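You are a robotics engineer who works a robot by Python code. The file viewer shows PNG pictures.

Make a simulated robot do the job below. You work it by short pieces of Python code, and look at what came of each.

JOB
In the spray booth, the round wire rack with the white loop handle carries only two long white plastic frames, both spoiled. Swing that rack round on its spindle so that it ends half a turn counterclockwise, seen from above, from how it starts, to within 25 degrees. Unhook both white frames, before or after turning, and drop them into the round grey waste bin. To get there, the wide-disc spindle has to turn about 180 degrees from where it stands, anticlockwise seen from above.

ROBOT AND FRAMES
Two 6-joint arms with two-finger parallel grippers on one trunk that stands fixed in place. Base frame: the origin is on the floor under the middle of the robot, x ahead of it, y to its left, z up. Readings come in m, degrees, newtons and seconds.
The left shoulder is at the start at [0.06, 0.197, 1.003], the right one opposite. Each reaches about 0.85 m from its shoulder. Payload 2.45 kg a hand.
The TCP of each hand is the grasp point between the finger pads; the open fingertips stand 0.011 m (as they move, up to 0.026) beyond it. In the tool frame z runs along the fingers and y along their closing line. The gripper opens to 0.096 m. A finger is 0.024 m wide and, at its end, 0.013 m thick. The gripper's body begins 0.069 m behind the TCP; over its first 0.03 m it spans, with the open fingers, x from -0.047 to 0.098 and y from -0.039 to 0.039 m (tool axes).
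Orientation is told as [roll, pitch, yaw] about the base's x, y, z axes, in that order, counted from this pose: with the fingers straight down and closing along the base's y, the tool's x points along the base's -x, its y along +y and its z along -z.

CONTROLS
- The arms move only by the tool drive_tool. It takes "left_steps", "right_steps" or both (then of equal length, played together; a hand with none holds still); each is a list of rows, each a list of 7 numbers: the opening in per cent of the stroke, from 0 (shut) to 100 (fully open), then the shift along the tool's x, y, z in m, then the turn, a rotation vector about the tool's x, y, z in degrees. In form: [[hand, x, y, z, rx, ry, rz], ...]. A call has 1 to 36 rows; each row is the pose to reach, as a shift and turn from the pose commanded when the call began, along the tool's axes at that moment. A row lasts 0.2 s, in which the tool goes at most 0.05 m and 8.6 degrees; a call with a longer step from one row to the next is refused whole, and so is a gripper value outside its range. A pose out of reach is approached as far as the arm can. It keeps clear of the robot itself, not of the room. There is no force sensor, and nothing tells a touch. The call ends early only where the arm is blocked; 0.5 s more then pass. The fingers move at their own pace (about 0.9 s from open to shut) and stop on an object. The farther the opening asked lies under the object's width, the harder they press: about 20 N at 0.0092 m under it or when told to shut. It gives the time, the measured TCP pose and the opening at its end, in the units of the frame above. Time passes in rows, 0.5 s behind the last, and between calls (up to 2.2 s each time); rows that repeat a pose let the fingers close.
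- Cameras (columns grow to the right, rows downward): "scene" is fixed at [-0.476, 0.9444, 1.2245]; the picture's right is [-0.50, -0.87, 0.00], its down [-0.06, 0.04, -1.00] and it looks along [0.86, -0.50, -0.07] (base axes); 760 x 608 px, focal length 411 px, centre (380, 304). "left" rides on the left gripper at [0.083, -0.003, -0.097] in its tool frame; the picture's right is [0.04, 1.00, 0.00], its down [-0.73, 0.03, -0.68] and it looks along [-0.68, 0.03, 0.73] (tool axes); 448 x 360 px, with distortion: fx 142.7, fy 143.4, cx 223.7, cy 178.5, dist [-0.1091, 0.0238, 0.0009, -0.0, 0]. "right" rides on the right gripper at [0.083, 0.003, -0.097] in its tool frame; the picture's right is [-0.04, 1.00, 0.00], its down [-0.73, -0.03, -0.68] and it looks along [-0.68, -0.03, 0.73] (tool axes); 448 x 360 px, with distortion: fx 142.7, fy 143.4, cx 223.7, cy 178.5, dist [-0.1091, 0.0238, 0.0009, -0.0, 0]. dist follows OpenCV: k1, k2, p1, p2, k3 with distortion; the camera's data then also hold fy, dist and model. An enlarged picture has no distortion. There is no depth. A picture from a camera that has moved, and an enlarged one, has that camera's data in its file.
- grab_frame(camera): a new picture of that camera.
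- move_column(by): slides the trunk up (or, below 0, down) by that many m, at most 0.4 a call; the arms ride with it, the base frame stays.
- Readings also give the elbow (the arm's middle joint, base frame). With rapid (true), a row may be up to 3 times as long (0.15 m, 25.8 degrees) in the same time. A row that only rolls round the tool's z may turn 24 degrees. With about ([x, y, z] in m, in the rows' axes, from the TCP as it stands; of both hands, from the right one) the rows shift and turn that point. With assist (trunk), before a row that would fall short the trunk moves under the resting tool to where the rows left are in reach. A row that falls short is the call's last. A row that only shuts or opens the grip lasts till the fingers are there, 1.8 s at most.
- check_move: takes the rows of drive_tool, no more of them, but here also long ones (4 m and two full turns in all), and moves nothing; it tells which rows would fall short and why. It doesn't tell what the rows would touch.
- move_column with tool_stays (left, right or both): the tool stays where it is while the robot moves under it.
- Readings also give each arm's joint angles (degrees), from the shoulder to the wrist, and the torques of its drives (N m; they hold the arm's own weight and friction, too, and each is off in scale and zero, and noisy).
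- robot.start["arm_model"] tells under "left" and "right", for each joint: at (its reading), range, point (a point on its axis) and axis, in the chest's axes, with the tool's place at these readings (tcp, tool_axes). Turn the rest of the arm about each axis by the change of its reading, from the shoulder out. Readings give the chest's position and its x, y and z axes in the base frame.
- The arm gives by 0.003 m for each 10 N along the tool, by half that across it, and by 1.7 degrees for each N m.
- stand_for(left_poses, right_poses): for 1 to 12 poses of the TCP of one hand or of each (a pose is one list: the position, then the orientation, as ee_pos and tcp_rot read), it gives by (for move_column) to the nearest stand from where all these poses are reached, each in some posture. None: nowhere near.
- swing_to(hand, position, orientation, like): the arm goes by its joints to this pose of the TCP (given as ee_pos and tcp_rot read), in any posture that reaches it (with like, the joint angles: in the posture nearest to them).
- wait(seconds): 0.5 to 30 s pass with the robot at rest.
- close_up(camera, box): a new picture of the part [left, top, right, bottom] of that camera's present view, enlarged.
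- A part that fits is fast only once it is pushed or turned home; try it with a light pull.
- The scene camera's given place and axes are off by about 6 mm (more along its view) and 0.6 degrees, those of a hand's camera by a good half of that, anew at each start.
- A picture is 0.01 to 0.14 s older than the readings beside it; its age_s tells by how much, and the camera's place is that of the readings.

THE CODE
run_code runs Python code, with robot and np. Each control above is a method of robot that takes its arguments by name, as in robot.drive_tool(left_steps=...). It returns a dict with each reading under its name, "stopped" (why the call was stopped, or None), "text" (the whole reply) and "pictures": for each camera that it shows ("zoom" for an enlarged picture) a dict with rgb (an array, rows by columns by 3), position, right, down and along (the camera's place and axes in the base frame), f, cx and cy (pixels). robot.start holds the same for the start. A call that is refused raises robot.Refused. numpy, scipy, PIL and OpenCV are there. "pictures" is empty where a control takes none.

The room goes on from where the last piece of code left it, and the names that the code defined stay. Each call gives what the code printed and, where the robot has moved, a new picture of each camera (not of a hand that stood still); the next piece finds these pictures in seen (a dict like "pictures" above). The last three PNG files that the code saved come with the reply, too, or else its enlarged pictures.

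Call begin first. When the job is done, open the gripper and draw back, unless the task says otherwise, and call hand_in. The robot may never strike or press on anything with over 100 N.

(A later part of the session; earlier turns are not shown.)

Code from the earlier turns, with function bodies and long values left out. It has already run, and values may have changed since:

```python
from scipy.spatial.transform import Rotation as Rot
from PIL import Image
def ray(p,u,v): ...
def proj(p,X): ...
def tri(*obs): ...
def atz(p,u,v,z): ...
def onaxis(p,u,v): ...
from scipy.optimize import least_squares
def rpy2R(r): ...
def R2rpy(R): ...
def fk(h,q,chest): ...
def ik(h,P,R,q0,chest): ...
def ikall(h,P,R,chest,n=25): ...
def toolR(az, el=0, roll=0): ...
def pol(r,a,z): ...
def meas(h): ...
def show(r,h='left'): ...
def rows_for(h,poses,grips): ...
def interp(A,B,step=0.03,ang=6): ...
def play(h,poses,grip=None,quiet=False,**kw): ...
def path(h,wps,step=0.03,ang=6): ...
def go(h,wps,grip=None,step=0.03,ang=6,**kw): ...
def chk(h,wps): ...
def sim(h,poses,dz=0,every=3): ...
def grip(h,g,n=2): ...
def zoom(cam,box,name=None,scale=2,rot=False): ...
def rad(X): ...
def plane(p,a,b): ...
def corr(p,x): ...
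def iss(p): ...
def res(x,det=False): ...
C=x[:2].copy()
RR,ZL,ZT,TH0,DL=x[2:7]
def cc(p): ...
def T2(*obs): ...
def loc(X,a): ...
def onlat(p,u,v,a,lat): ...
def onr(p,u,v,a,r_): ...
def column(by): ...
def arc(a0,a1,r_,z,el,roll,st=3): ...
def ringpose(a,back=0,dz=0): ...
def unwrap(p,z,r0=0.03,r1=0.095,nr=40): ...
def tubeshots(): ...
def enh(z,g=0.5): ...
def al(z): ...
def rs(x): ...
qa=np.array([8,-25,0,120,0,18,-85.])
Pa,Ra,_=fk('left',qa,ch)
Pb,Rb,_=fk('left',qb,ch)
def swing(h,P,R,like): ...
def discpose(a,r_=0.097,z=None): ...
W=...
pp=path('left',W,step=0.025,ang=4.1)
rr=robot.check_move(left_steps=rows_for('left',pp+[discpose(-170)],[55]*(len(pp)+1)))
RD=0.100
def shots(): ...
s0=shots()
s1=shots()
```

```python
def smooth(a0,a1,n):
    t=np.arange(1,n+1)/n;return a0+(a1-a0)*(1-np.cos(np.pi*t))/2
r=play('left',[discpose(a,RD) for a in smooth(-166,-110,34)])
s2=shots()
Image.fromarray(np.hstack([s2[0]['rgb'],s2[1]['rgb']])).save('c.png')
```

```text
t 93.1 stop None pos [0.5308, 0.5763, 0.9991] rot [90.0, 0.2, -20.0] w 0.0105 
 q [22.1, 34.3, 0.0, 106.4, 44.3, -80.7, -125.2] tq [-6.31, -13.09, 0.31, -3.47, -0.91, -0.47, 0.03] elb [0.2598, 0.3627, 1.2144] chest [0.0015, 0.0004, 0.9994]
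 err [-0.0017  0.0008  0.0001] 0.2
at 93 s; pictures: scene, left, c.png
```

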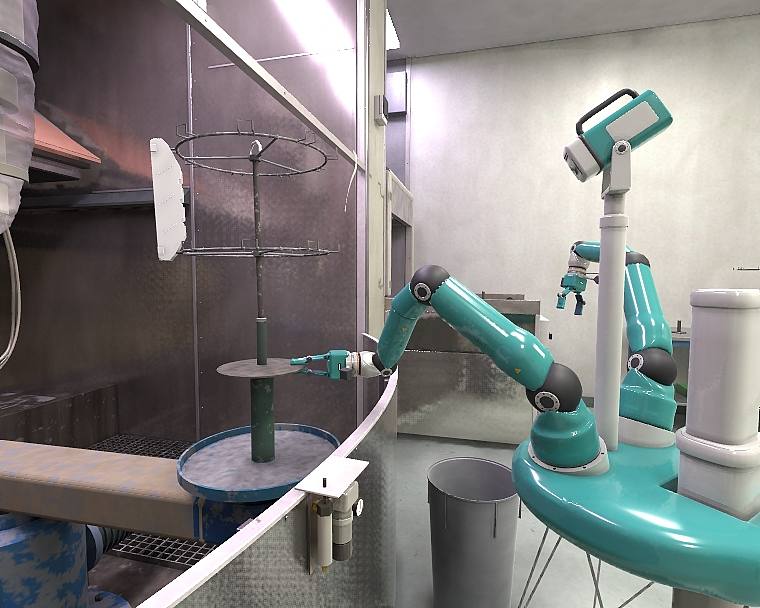

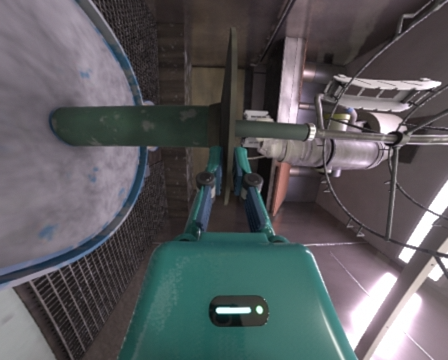

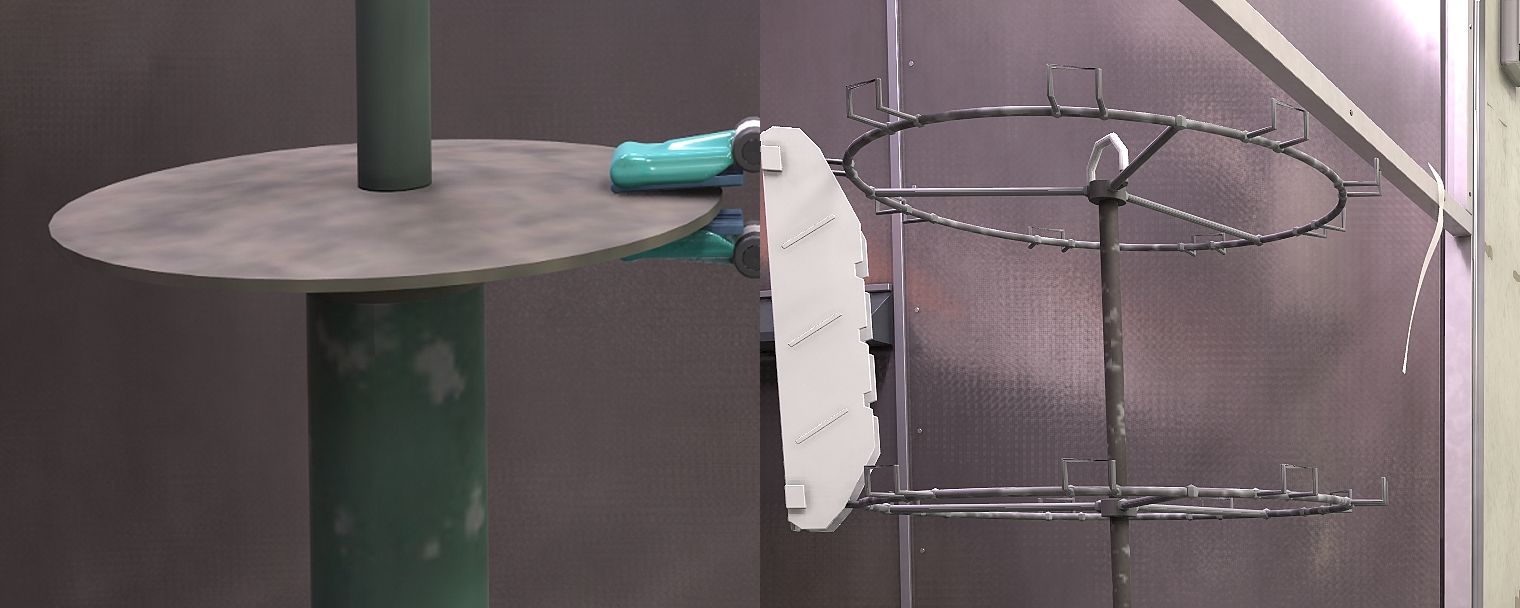

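```python
def stroke(a0=-170,a1=-110,acur=-110):
    grip('left',50,3)
    play('left',[discpose(a,RD+0.004) for a in smooth(acur,a0,20)]+[discpose(a0,RD)],quiet=True)
    grip('left',16,3);r=grip('left',0,3)
    r=play('left',[discpose(a,RD) for a in smooth(a0,a1,36)]);return r
r=stroke()
s3=shots()
Image.fromarray(np.hstack([s3[0]['rgb'],s3[1]['rgb']])).save('c.png')
```

```text
t 94.3 stop None pos [0.5313, 0.575, 0.9979] rot [90.0, 0.2, -20.0] w 0.0477 
 q [21.9, 34.5, 0.0, 106.3, 44.5, -80.8, -125.2] tq [-5.02, -15.71, 0.38, -5.08, -1.16, -1.23, 0.11] elb [0.2603, 0.361, 1.2111] chest [0.0018, 0.0003, 0.9994]
 err [-0.0012 -0.0005 -0.0011] 0.2
t 100.1 stop None pos [0.4672, 0.6522, 0.9993] rot [90.3, -0.1, -80.1] w 0.0154 
 q [64.3, 27.1, 0.0, 99.1, -64.6, -65.0, -62.8] tq [-2.67, -17.35, 0.33, -5.39, 0.41, -1.3, 0.06] elb [0.1384, 0.449, 1.2077] chest [0.0017, 0.0003, 0.9994]
 err [-0.001   0.0001  0.0003] 0.33
t 101.3 stop None pos [0.4676, 0.6519, 0.9987] rot [90.3, 0.0, -80.1] w 0.0098 
 q [64.3, 27.0, 0.0, 99.3, -64.5, -64.9, -62.9] tq [-2.63, -17.03, 0.23, -5.22, 0.36, -1.27, 0.08] elb [0.1392, 0.4452, 1.2115] chest [0.0016, 0.0003, 0.9994]
 err [-0.0006 -0.0002 -0.0003] 0.32
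t 108.6 stop None pos [0.531, 0.5759, 0.999] rot [90.2, -0.1, -19.9] w 0.0098 
 q [22.0, 34.5, 0.0, 106.3, 44.3, -81.0, -124.9] tq [-5.9, -13.55, 0.3, -3.7, -1.25, -0.38, 0.06] elb [0.2621, 0.3613, 1.2137] chest [0.0014, 0.0002, 0.9994]
 err [-0.0015  0.0004  0.    ] 0.25
at 109 s; pictures: scene, c.png
```

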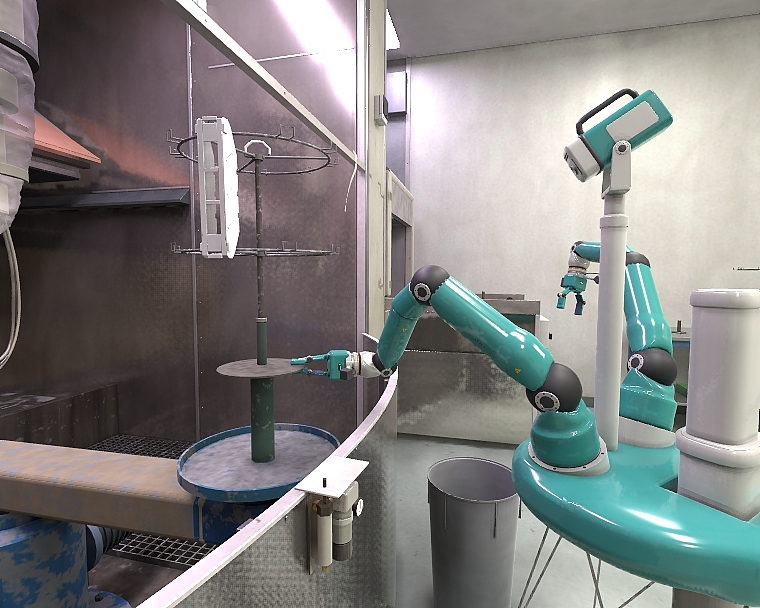

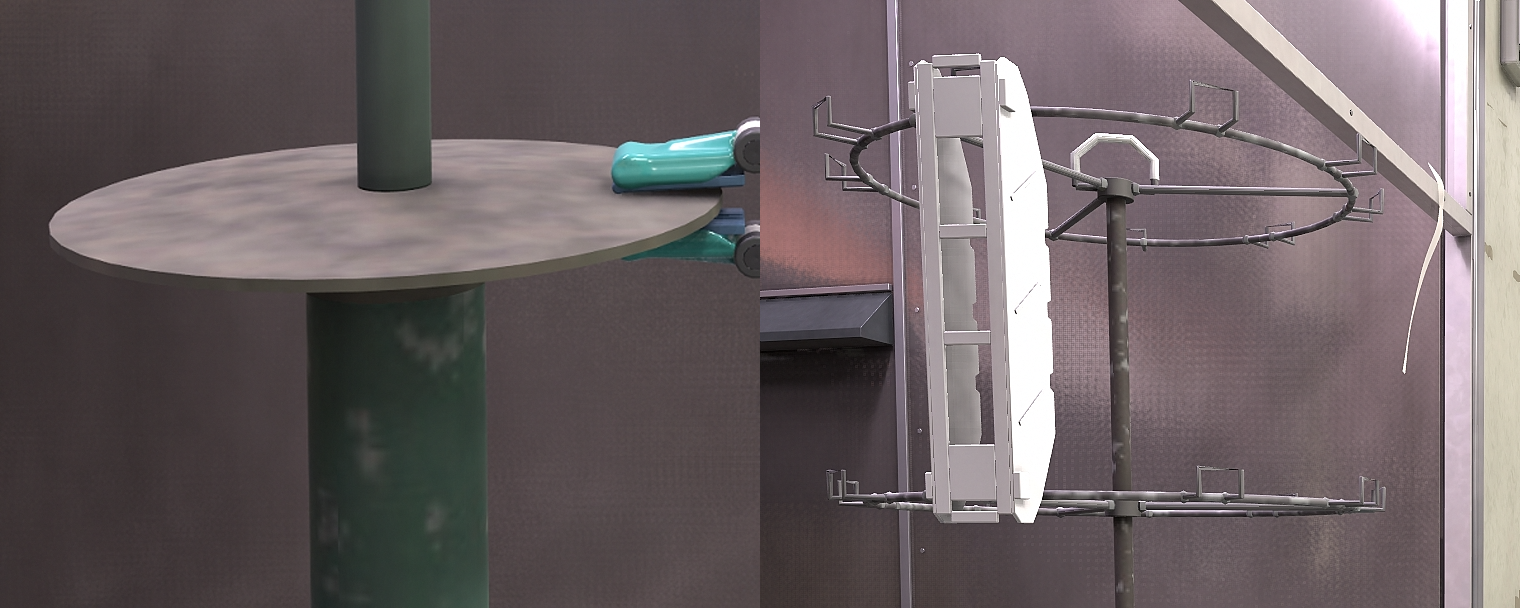

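```python
r=stroke()
r=grip('left',50,3)
r=go('left',[discpose(-110,0.16)],step=0.015)
Zs4=zoom('scene',[150,100,380,284],'a.png')
Zdisc4=zoom('scene',[210,340,310,420])
```

```text
t 109.8 stop None pos [0.5321, 0.5753, 0.999] rot [90.2, 0.0, -19.9] w 0.0481 
 q [21.9, 34.7, 0.0, 106.1, 44.4, -81.0, -125.0] tq [-5.04, -16.14, 0.26, -4.78, -1.21, -1.23, 0.07] elb [0.2634, 0.3612, 1.2141] chest [0.0018, 0.0003, 0.9994]
 err [-0.0004 -0.0002  0.    ] 0.22
t 115.5 stop None pos [0.4685, 0.652, 0.9988] rot [90.2, 0.1, -80.0] w 0.015 
 q [64.2, 27.1, 0.0, 99.4, -64.4, -64.9, -63.1] tq [-2.46, -17.05, 0.45, -5.16, 0.4, -1.33, 0.04] elb [0.1396, 0.4473, 1.2084] chest [0.0017, 0.0003, 0.9994]
 err [ 0.0003 -0.0001 -0.0002] 0.22
t 116.9 stop None pos [0.4675, 0.6519, 0.9995] rot [90.2, 0.1, -80.0] w 0.0099 
 q [64.3, 27.0, 0.0, 99.3, -64.5, -64.9, -63.0] tq [-2.63, -16.82, 0.38, -5.07, 0.28, -1.14, 0.07] elb [0.1396, 0.4473, 1.2084] chest [0.0016, 0.0003, 0.9994]
 err [-0.0007 -0.0002  0.0005] 0.22
t 124.2 stop None pos [0.5307, 0.5748, 0.9994] rot [90.2, 0.0, -20.1] w 0.0099 
 q [22.1, 34.4, 0.0, 106.4, 44.2, -80.9, -125.0] tq [-5.42, -13.4, 0.44, -3.85, -1.06, -0.43, 0.03] elb [0.2596, 0.3576, 1.2154] chest [0.0015, 0.0002, 0.9994]
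 err [-0.0018 -0.0007  0.0004] 0.22
t 125.6 stop None pos [0.5316, 0.5757, 0.9981] rot [90.1, 0.1, -20.0] w 0.048 
 q [22.1, 34.5, 0.0, 106.3, 44.2, -80.9, -124.9] tq [-4.93, -16.02, 0.23, -4.78, -1.12, -1.24, 0.07] elb [0.2644, 0.3644, 1.2138] chest [0.0018, 0.0003, 0.9994]
 err [-0.0009  0.0002 -0.0009] 0.14
t 127.0 stop None pos [0.5107, 0.5175, 0.9998] rot [90.1, 0.1, -20.1] w 0.048 
 q [15.8, 32.7, 0.0, 115.9, 49.0, -88.8, -121.7] tq [-4.38, -14.0, 0.26, -4.46, -1.04, -1.24, 0.01] elb [0.2644, 0.3381, 1.2265] chest [0.0019, 0.0004, 0.9994]
 err [-0.0013 -0.0016  0.0008] 0.17
at 127 s; pictures: scene, left, a.png
```

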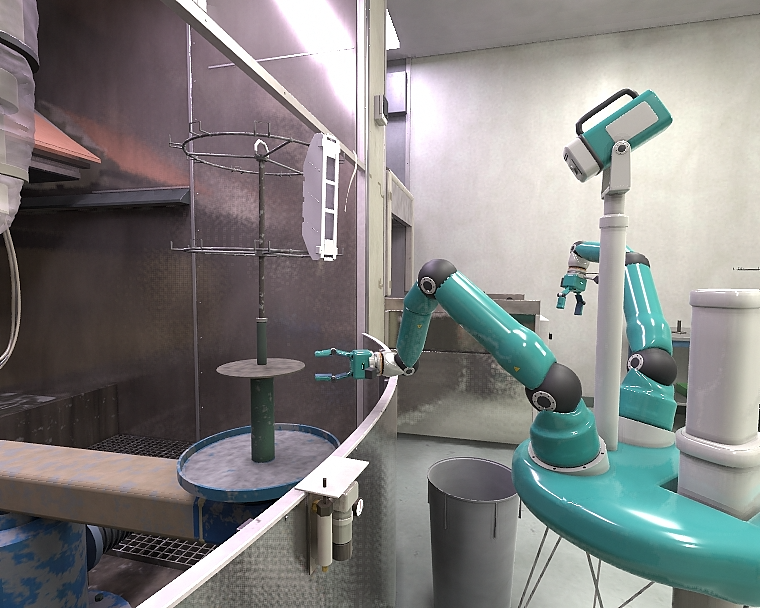

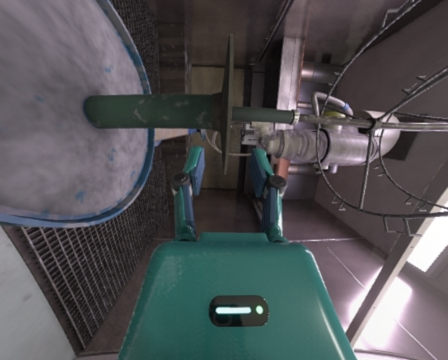

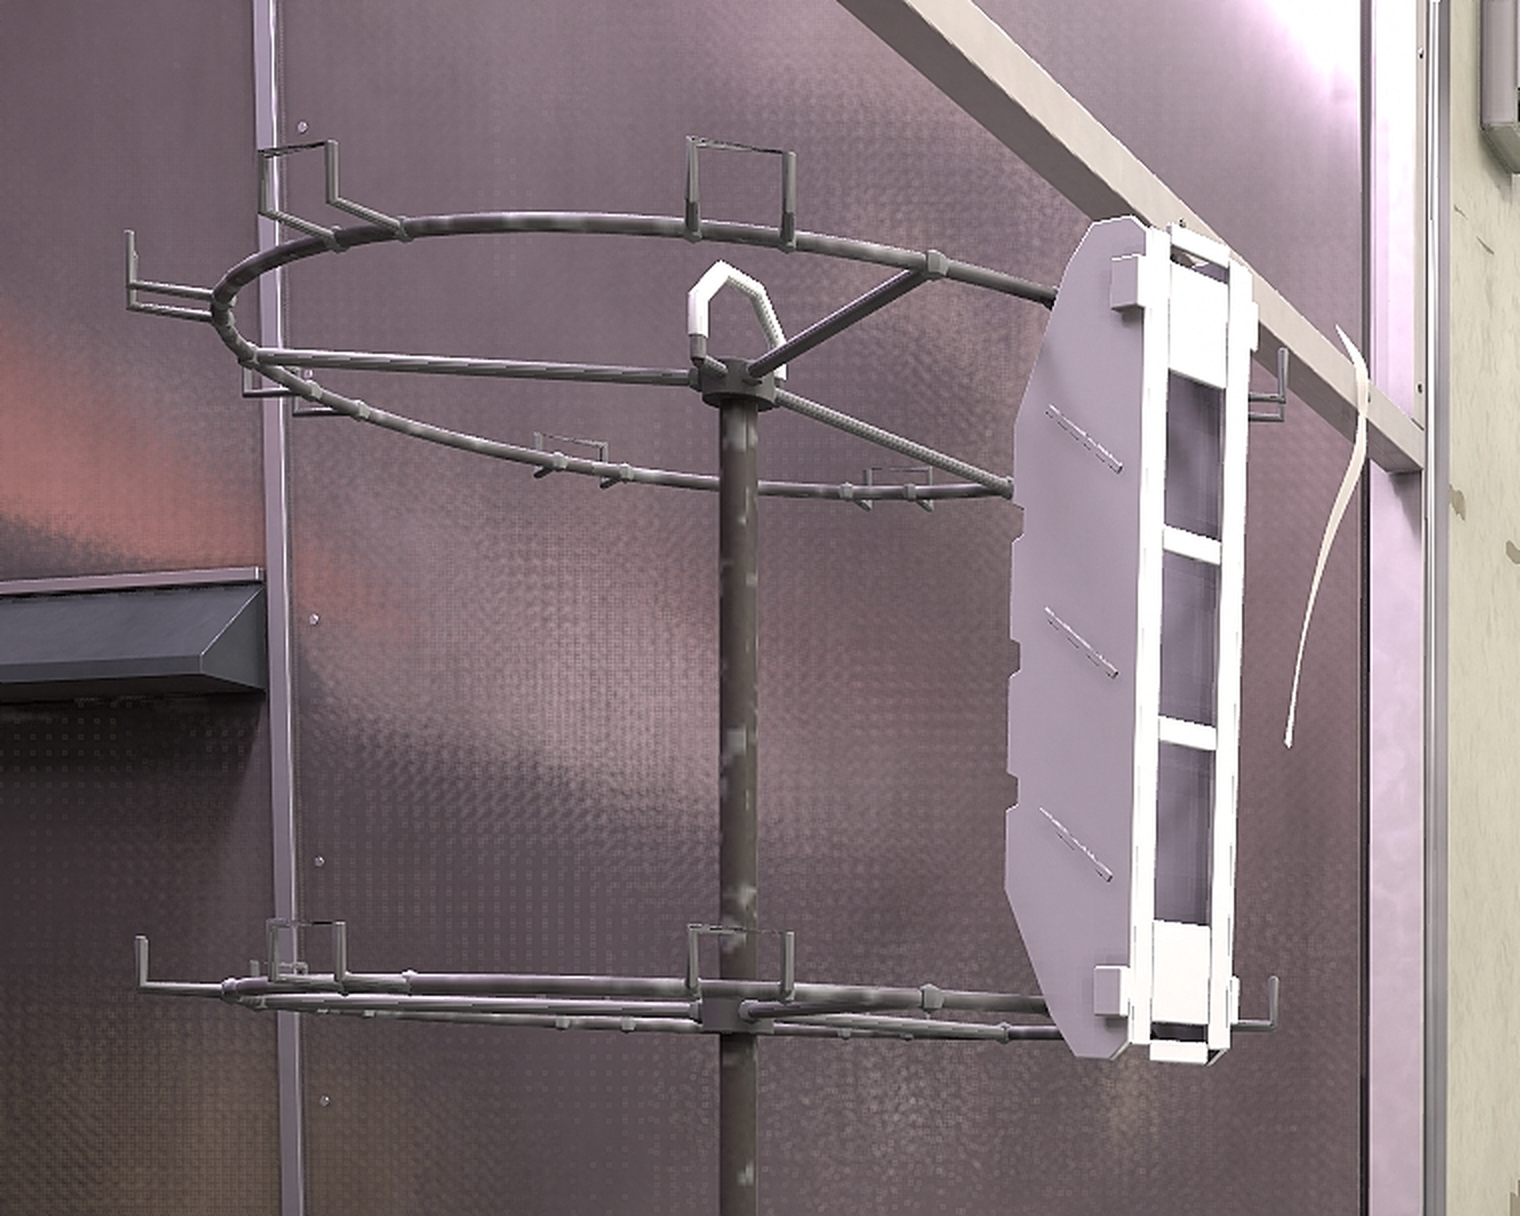

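```python
def fitrack(ob,th0):
    def f(x):
        o=[]
        for p,rg,a,s,u,v in ob:
            an=np.radians(x[0]+a+s*DL);z=ZT if rg else ZL
            L0=np.array([RR*np.cos(an),RR*np.sin(an),z-1.05])
            X=np.r_[C,1.05]+Rot.from_rotvec([x[1],x[2],0]).apply(L0)
            o+=list((proj(cc(p),X)[0]-np.array([(u+.5)/2-.5,(v+.5)/2-.5]))/(1+p['f']/1000))
        return o
    s=least_squares(f,[th0,0,0],loss='soft_l1',x_scale=[1,.01,.01]);print('theta',s.x[0],'turn',s.x[0]-TH0,'tilt',np.degrees(s.x[1:]),'res',np.abs(s.fun).max());return s.x
ob4=[(Zs4,1,140,0,934,263),(Zs4,1,20,0,248,353),(Zs4,1,-100,0,1008,487),(Zs4,1,120,-1,693,228),(Zs4,1,120,1,788,238),(Zs4,1,80,-1,337,238),(Zs4,1,80,1,402,226),(Zs4,0,140,0,932,997),(Zs4,0,-100,0,1005,1032)]
x4=fitrack(ob4,40)
aB=x4[0]+160-360;print(aB)
W=[(np.array([0.50,0.42,1.07]),toolR(42,-8,90)),(Pb,Rb)]
r=go('left',W,step=0.025,ang=4)
r=swing('left',Pa,Ra,qa)
RB=toolR(aB+180,0,0)
W=[(pol(0.33,-135,1.36),toolR(35,-15,45)),(pol(0.32,-142,1.44),toolR(38,-8,10)),(pol(0.30,aB,1.45),toolR(aB+180,-4,0))]
pp=path('left',W,step=0.02,ang=2.5);sim('left',pp+interp(pp[-1],(pol(0.207,aB,1.43),RB)),every=3);print([float(rad(p)[0]) for p,_ in pp])
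```

```text
theta 45.600303244771 turn 187.61656958911274 tilt [ 0.322  -1.1886] res 0.5496319898081456
-154.399696755229
t 131.7 stop None pos [0.4653, 0.3417, 1.2327] rot [88.9, -24.9, -81.3] w 0.048 
 q [7.5, -22.0, 0.0, 131.6, 2.0, -21.5, -86.9] tq [-1.19, -3.6, 0.44, -7.47, -0.38, -1.33, 0.07] elb [-0.0311, 0.2968, 1.3101] chest [0.0016, 0.0003, 0.9994]
 err [-0.0007 -0.0009 -0.0001] 0.18
t 133.1 stop None pos [0.4394, 0.3305, 1.2105] rot [63.4, -24.4, -78.9] w 0.048 
 q [7.4, -24.9, 0.0, 119.7, -2.2, 17.9, -82.5] tq [-0.31, -2.69, 0.5, -7.48, -0.02, -1.19, 0.04] elb [-0.0454, 0.293, 1.3038] chest [0.0015, 0.0003, 0.9994]
[ 0.0003  0.     -0.0002]
0 [0.434 0.336 1.219] [  7. -26.   0. 120.  -6.  18. -77.] 0.0 elb [-0.05  0.29  1.3 ]
3 [0.417 0.353 1.242] [  5. -29.   0. 119. -25.  20. -55.] 0.0 elb [-0.07  0.29  1.3 ]
6 [0.4   0.369 1.266] [  2. -32.   0. 117. -41.  25. -35.] 0.0 elb [-0.08  0.3   1.29]
9 [0.384 0.386 1.289] [ -3. -33.   0. 115. -53.  32. -20.] 0.0 elb [-0.09  0.31  1.28]
12 [0.367 0.403 1.313] [ -8. -34.   0. 111. -62.  41. -10.] 0.0 elb [-0.1   0.32  1.27]
15 [0.351 0.419 1.336] [-14. -34.   0. 108. -68.  50.  -2.] 0.0 elb [-0.09  0.33  1.27]
18 [0.334 0.436 1.36 ] [-19. -33.   0. 103. -74.  60.   4.] 0.0 elb [-0.08  0.35  1.27]
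21 [0.33  0.443 1.376] [-19. -33.   0. 100. -74.  60.   9.] 0.0 elb [-0.08  0.35  1.27]
24 [0.327 0.451 1.392] [-19. -32.   0.  97. -74.  60.  14.] 0.0 elb [-0.08  0.35  1.27]
27 [0.323 0.458 1.408] [-19. -32.   0.  94. -75.  60.  19.] 0.0 elb [-0.08  0.35  1.27]
30 [0.319 0.465 1.424] [-19. -31.   0.  91. -75.  60.  24.] 0.0 elb [-0.07  0.35  1.27]
33 [0.315 0.472 1.44 ] [-20. -30.   0.  88. -76.  61.  30.] 0.0 elb [-0.07  0.35  1.27]
36 [0.307 0.501 1.444] [ 12. -31.   0.  85. -35.  38.   5.] 0.0 elb [-0.08  0.27  1.3 ]
39 [0.299 0.53  1.449] [ 54. -29.   0.  80.  42.  42. -51.] 0.0 elb [-0.02  0.21  1.33]
42 [0.339 0.56  1.44 ] [ 51. -22.   0.  78.  48.  36. -57.] 0.0 elb [0.   0.24 1.33]
44 [0.381 0.58  1.43 ] [ 45. -16.   0.  77.  48.  29. -59.] 0.0 elb [0.02 0.27 1.33]
[0.3593, 0.3562, 0.3534, 0.3506, 0.3481, 0.3456, 0.3434, 0.3413, 0.3394, 0.3376, 0.3361, 0.3347, 0.3335, 0.3324, 0.3316, 0.3309, 0.3304, 0.3301, 0.33, 0.3292, 0.3284, 0.3276, 0.3269, 0.3261, 0.3254, 0.3247, 0.3241, 0.3234, 0.3228, 0.3222, 0.3216, 0.3211, 0.3205, 0.32, 0.3163, 0.3128, 0.3097, 0.3068, 0.3042, 0.302, 0.3]
at 133 s; pictures: scene, left
```

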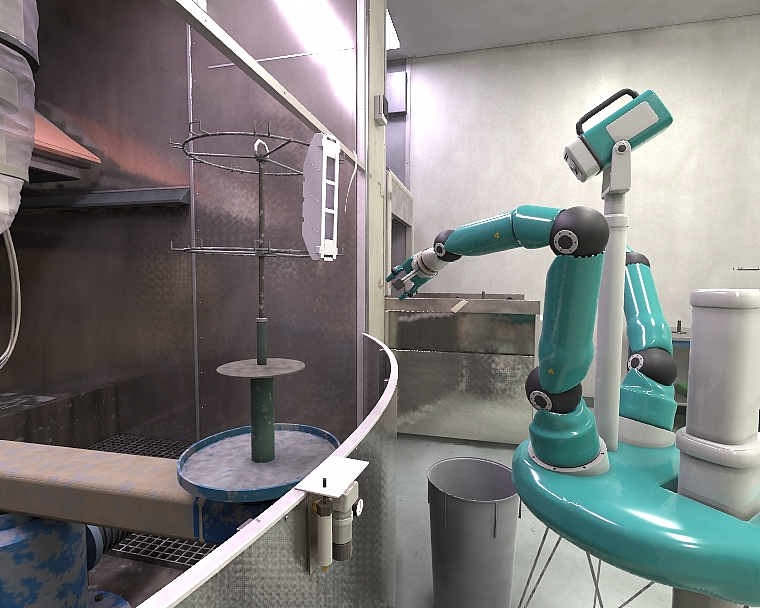

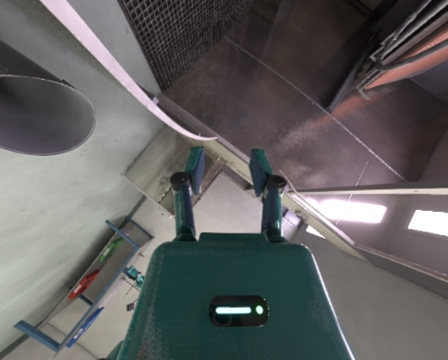

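```python
r=go('left',W[:2],grip=100,step=0.03,ang=5,quiet=True)
r=go('left',W[2:],step=0.01,ang=1.2)
Zm=zoom('left',[170,0,290,110],'a.png')
Zn=zoom('left',[170,100,290,196],'b.png')
```

```text
t 140.1 stop None pos [0.2977, 0.5381, 1.4512] rot [1.0, -86.1, 24.7] w 0.096 
 q [62.3, -26.8, 0.0, 77.8, 53.8, 47.6, -57.2] tq [0.24, -5.41, 0.2, -6.74, 0.8, -0.69, 0.03] elb [0.0055, 0.2063, 1.3348] chest [0.0014, 0.0002, 0.9994]
 err [ 0.0009 -0.0017  0.0012] 0.16
at 140 s; pictures: scene, left, a.png, b.png
```

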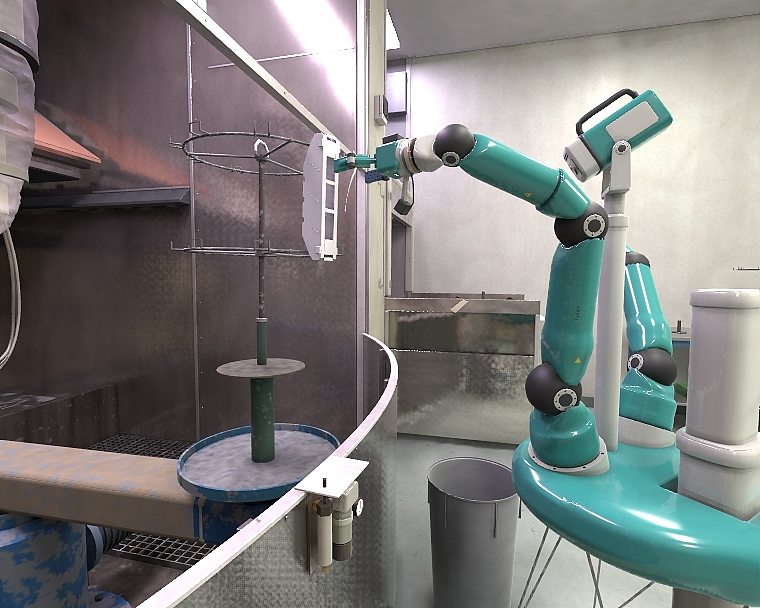

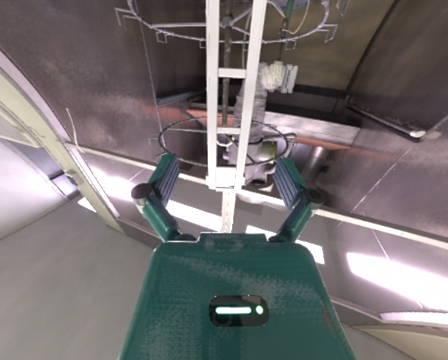

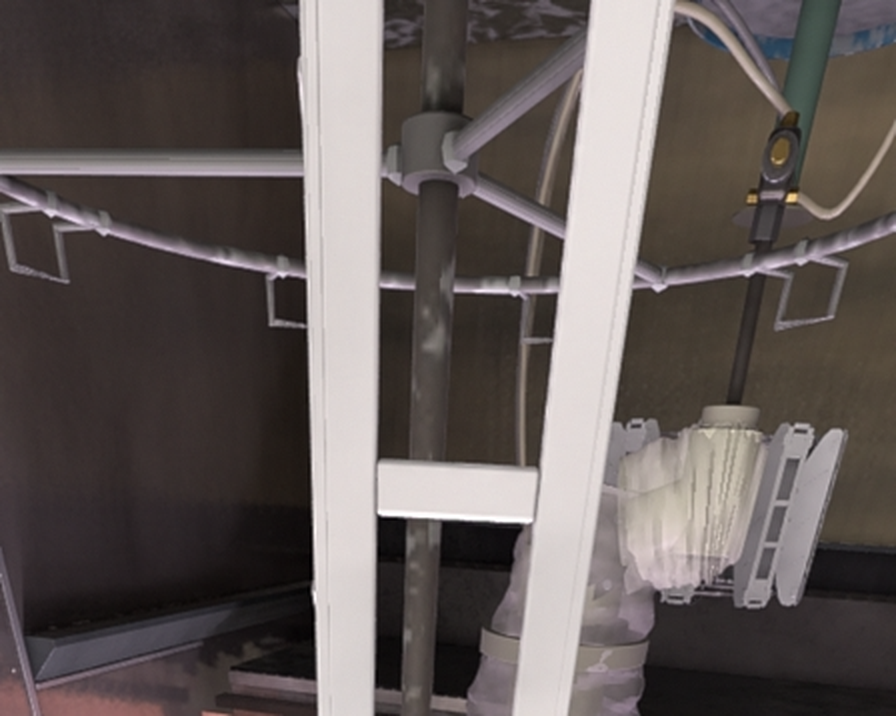

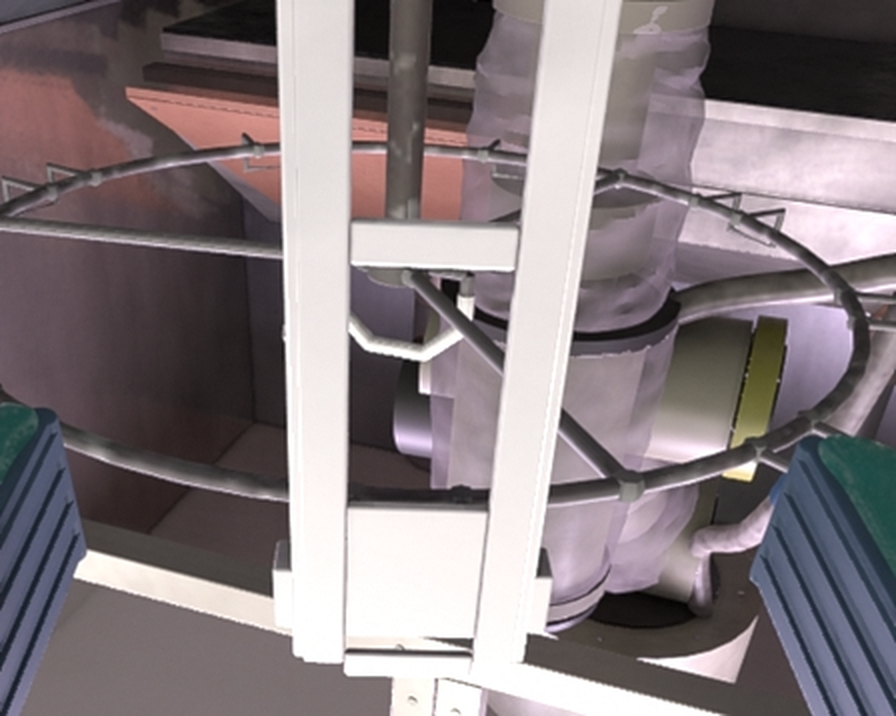

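```python
for n,o in dict(topplL=((Zs4,1170,371),(Zn,486,511)),topplR=((Zs4,1226,389),(Zn,349,507)),
  barL=((Zs4,1165,527),(Zn,515,269)),barR=((Zs4,1220,543),(Zn,352,263)),
  bar2L=((Zs4,1160,717),(Zm,532,520)),bar2R=((Zs4,1216,727),(Zm,378,513)),
  tabL=((Zs4,1171,226),(Zn,470,676)),tabR=((Zs4,1229,247),(Zn,346,674)),
  spoke=((Zs4,934,263),(Zn,630,485)),lowhub=((Zs4,738,1014),(Zm,438,155))).items():
    X,e=T2(*o);print(n,X,e,loc(X,aB))
```

```text
topplL [0.3523 0.5821 1.4867] [0.0006, 0.0006] [ 0.2317 -0.0142  1.4867]
topplR [0.3646 0.557  1.4875] [0.0002, 0.0002] [0.2314 0.0138 1.4875]
barL [0.3541 0.5834 1.4373] [0.0003, 0.0003] [ 0.2295 -0.0146  1.4373]
barR [0.3672 0.5581 1.4378] [0.0003, 0.0003] [0.2286 0.0139 1.4378]
bar2L [0.3567 0.5844 1.3765] [0.0001, 0.0001] [ 0.2268 -0.0143  1.3765]
bar2R [0.369  0.5589 1.3769] [0.0002, 0.0002] [0.2267 0.0139 1.3769]
tabL [0.351  0.5822 1.532 ] [0.0006, 0.0006] [ 0.2329 -0.0148  1.532 ]
tabR [0.3636 0.5563 1.5332] [0.0002, 0.0002] [0.2327 0.0139 1.5332]
spoke [0.3859 0.6495 1.5179] [0.0001, 0.0001] [ 0.1723 -0.0605  1.5179]
lowhub [0.5656 0.6673 1.2867] [0.0007, 0.0007] [0.0025 0.0011 1.2867]
at 140 s; pictures: none, as the robot has not moved
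```

```python
r=go('left',[(pol(0.28,aB,1.43),RB),(pol(0.211,aB,1.426),RB)],step=0.012,ang=1.5)
Zk=zoom('scene',[280,120,400,270],'a.png')
```

```text
t 142.4 stop None pos [0.3773, 0.5779, 1.4274] rot [-52.0, -89.8, 77.7] w 0.096 
 q [45.8, -17.1, 0.0, 78.3, 48.9, 28.6, -59.9] tq [-1.24, -8.28, 0.26, -6.75, 0.37, -0.85, 0.13] elb [0.0123, 0.2643, 1.3287] chest [0.0014, 0.0002, 0.9994]
 err [ 0.0002 -0.0003  0.0014] 0.22
at 142 s; pictures: scene, left, a.png
```

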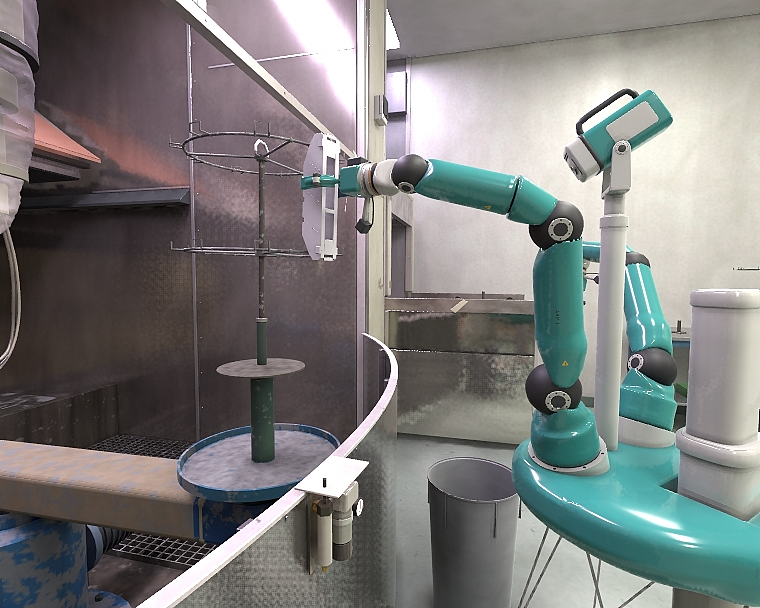

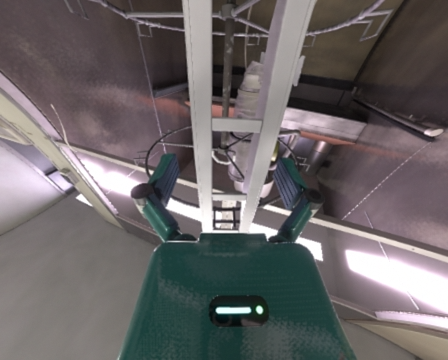

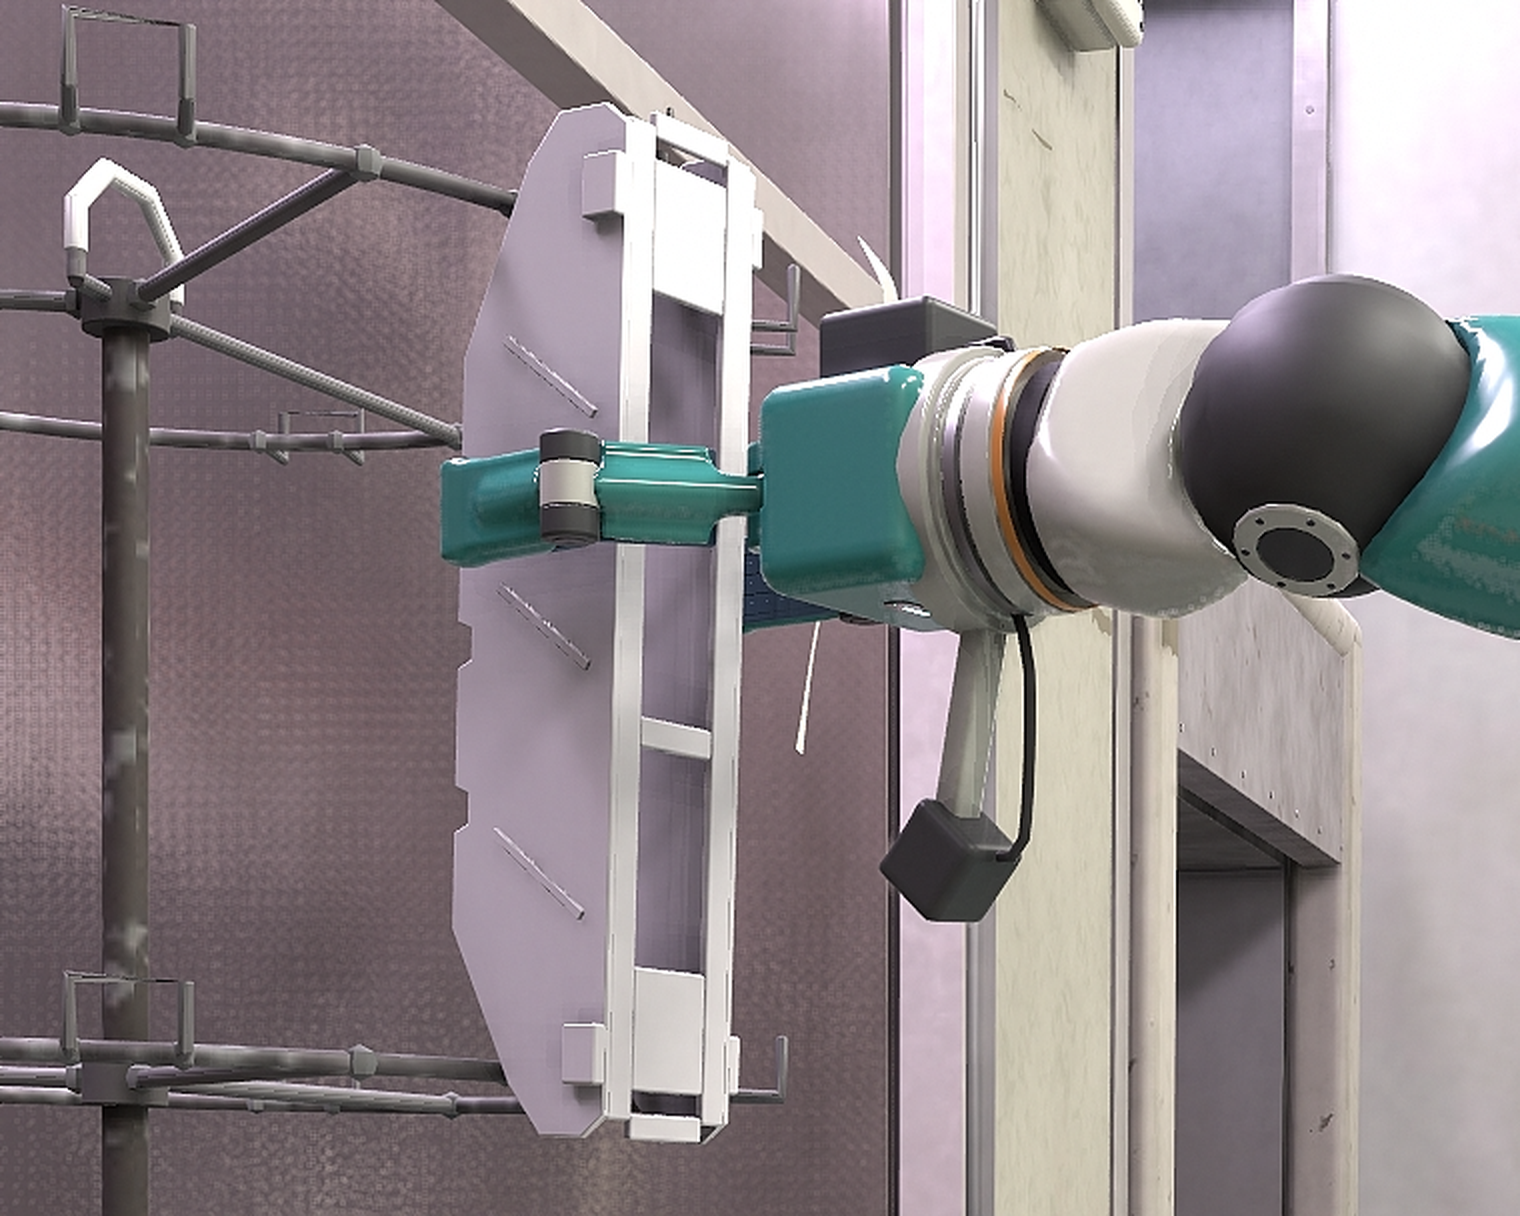

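```python
r=grip('left',60,2);r=grip('left',0,3)
r=go('left',[(pol(0.2125,aB,1.450),RB)],step=0.004)
Zk=zoom('scene',[280,110,400,270],'a.png')
Zl=zoom('left',[190,180,266,240],'b.png')
```

```text
t 144.1 stop None pos [0.377, 0.5789, 1.4265] rot [-55.5, -89.8, 81.3] w 0.0579 
 q [46.2, -17.1, 0.0, 78.2, 49.5, 29.0, -60.3] tq [-0.49, -8.69, 0.27, -7.11, 0.54, -0.7, 0.09] elb [0.0146, 0.2655, 1.3291] chest [0.0015, 0.0003, 0.9994]
 err [-0.0001  0.0007  0.0005] 0.28
t 145.2 stop None pos [0.377, 0.578, 1.4269] rot [-67.2, -89.8, 92.9] w 0.0519 
 q [46.2, -17.1, 0.0, 78.1, 49.5, 29.0, -60.3] tq [-0.97, -6.99, 0.44, -5.95, 0.29, -0.59, 0.06] elb [0.0146, 0.2655, 1.3291] chest [0.0014, 0.0002, 0.9994]
 err [-0.0001 -0.0002  0.0009] 0.22
t 147.1 stop None pos [0.3764, 0.5788, 1.4507] rot [-52.0, -89.7, 77.7] w 0.0519 
 q [44.2, -15.4, 0.0, 71.2, 39.8, 31.5, -50.4] tq [-1.17, -8.11, 0.34, -7.31, 0.46, -0.98, 0.14] elb [0.0234, 0.2772, 1.3275] chest [0.0016, 0.0003, 0.9994]
 err [0.0007 0.0012 0.0007] 0.32
at 147 s; pictures: scene, left, a.png, b.png
```

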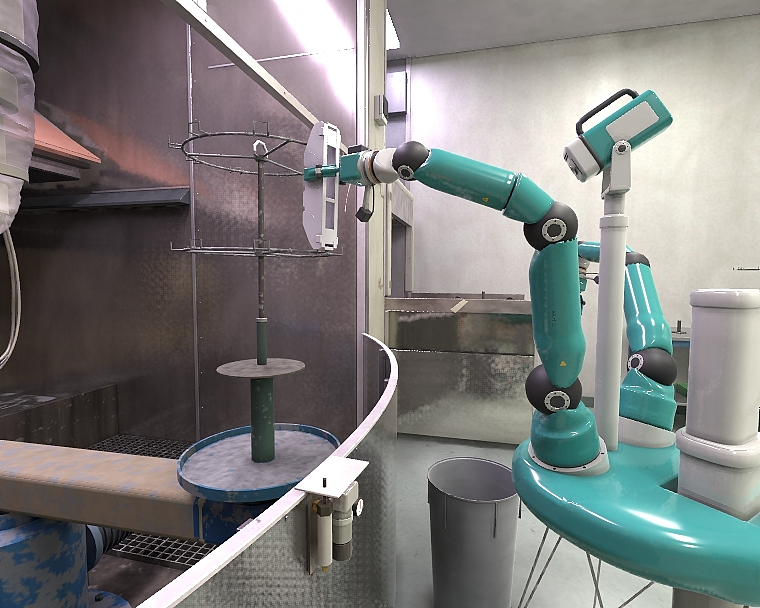

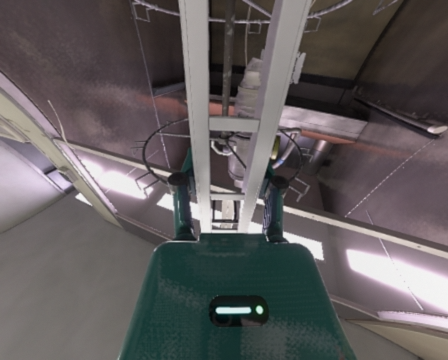

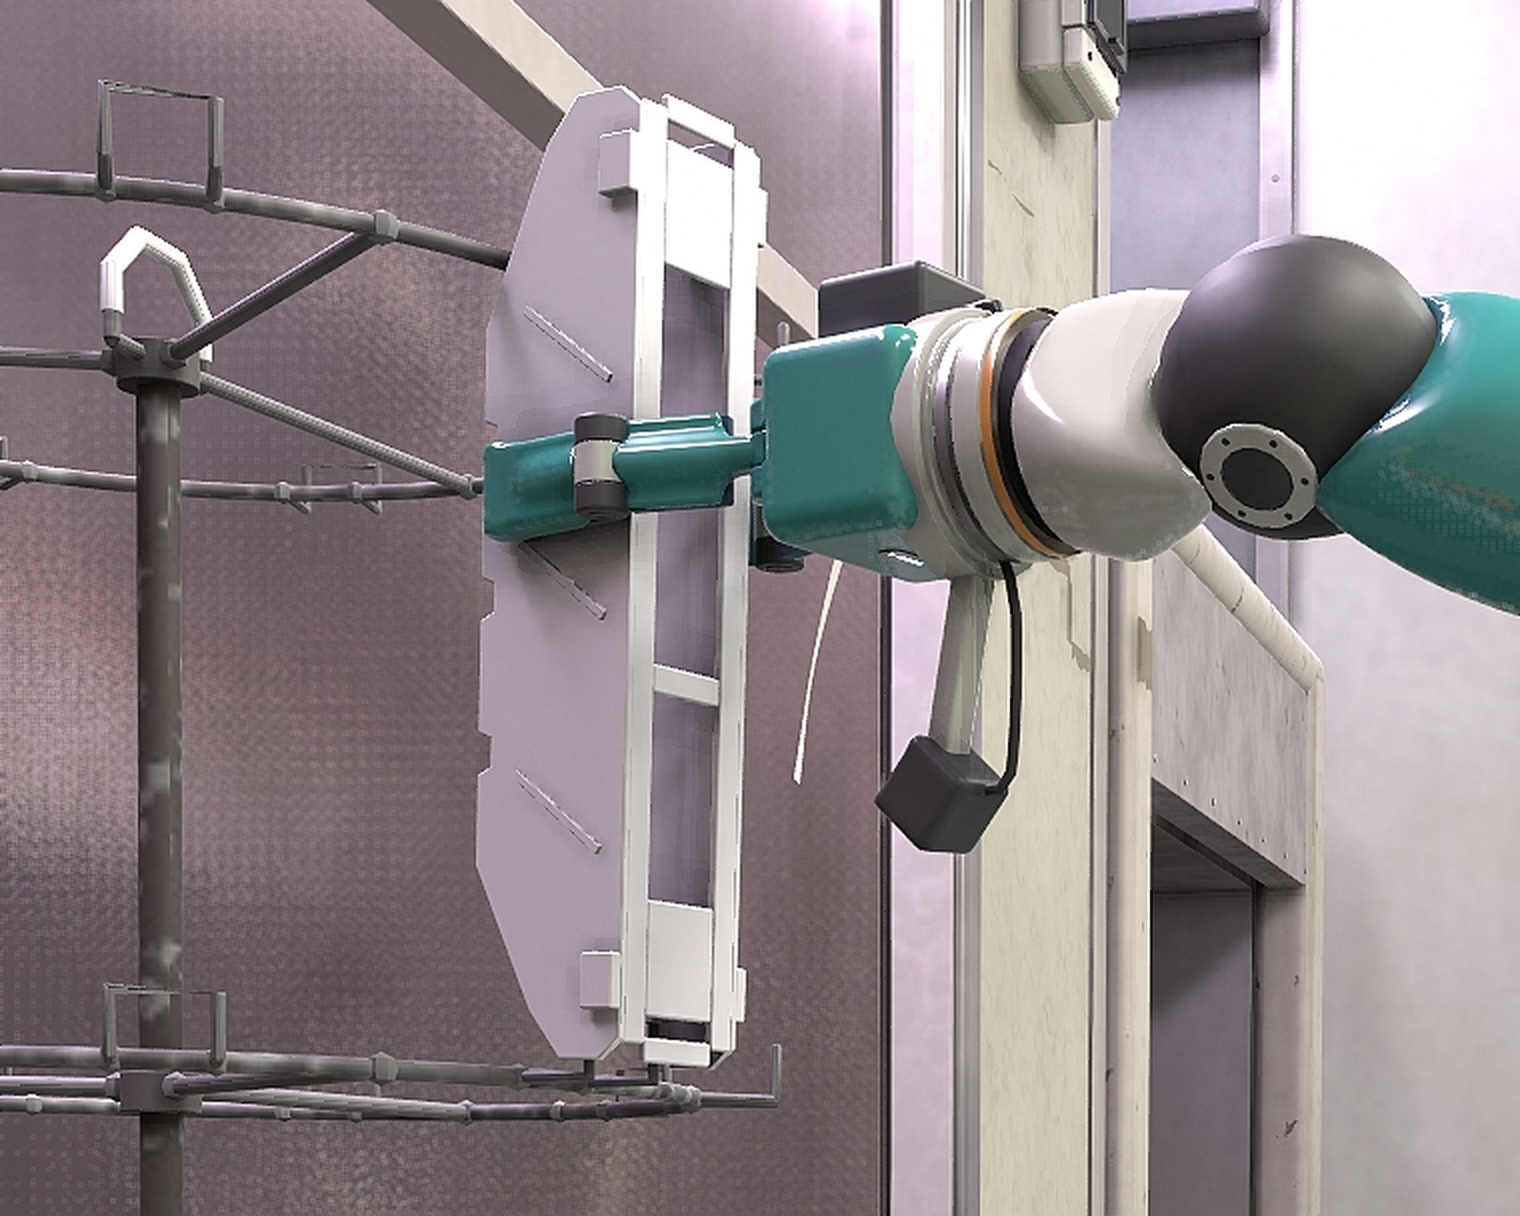

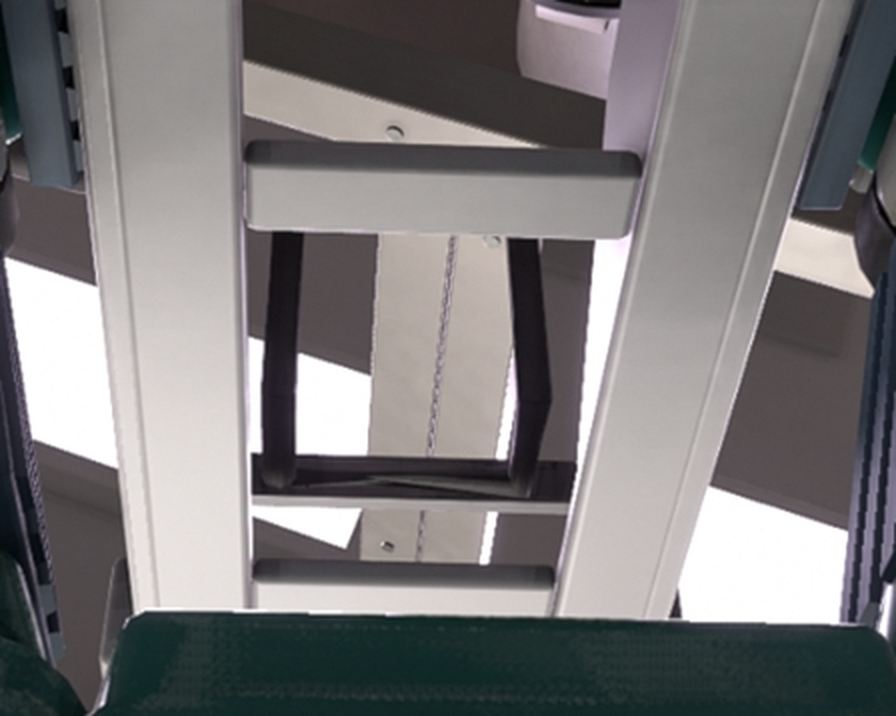

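```python
r=go('left',[(pol(0.229,aB,1.450),RB)],step=0.004)
Zk=zoom('scene',[280,110,400,270],'a.png')
```

```text
t 148.3 stop None pos [0.36, 0.5712, 1.4503] rot [-61.5, -89.8, 87.1] w 0.0519 
 q [46.6, -18.1, 0.0, 73.9, 43.7, 32.8, -53.3] tq [-0.68, -7.9, 0.23, -7.66, 0.56, -1.02, 0.08] elb [0.012, 0.2618, 1.3267] chest [0.0015, 0.0003, 0.9994]
 err [-0.0009  0.0007  0.0003] 0.2
at 148 s; pictures: scene, left, a.png
```

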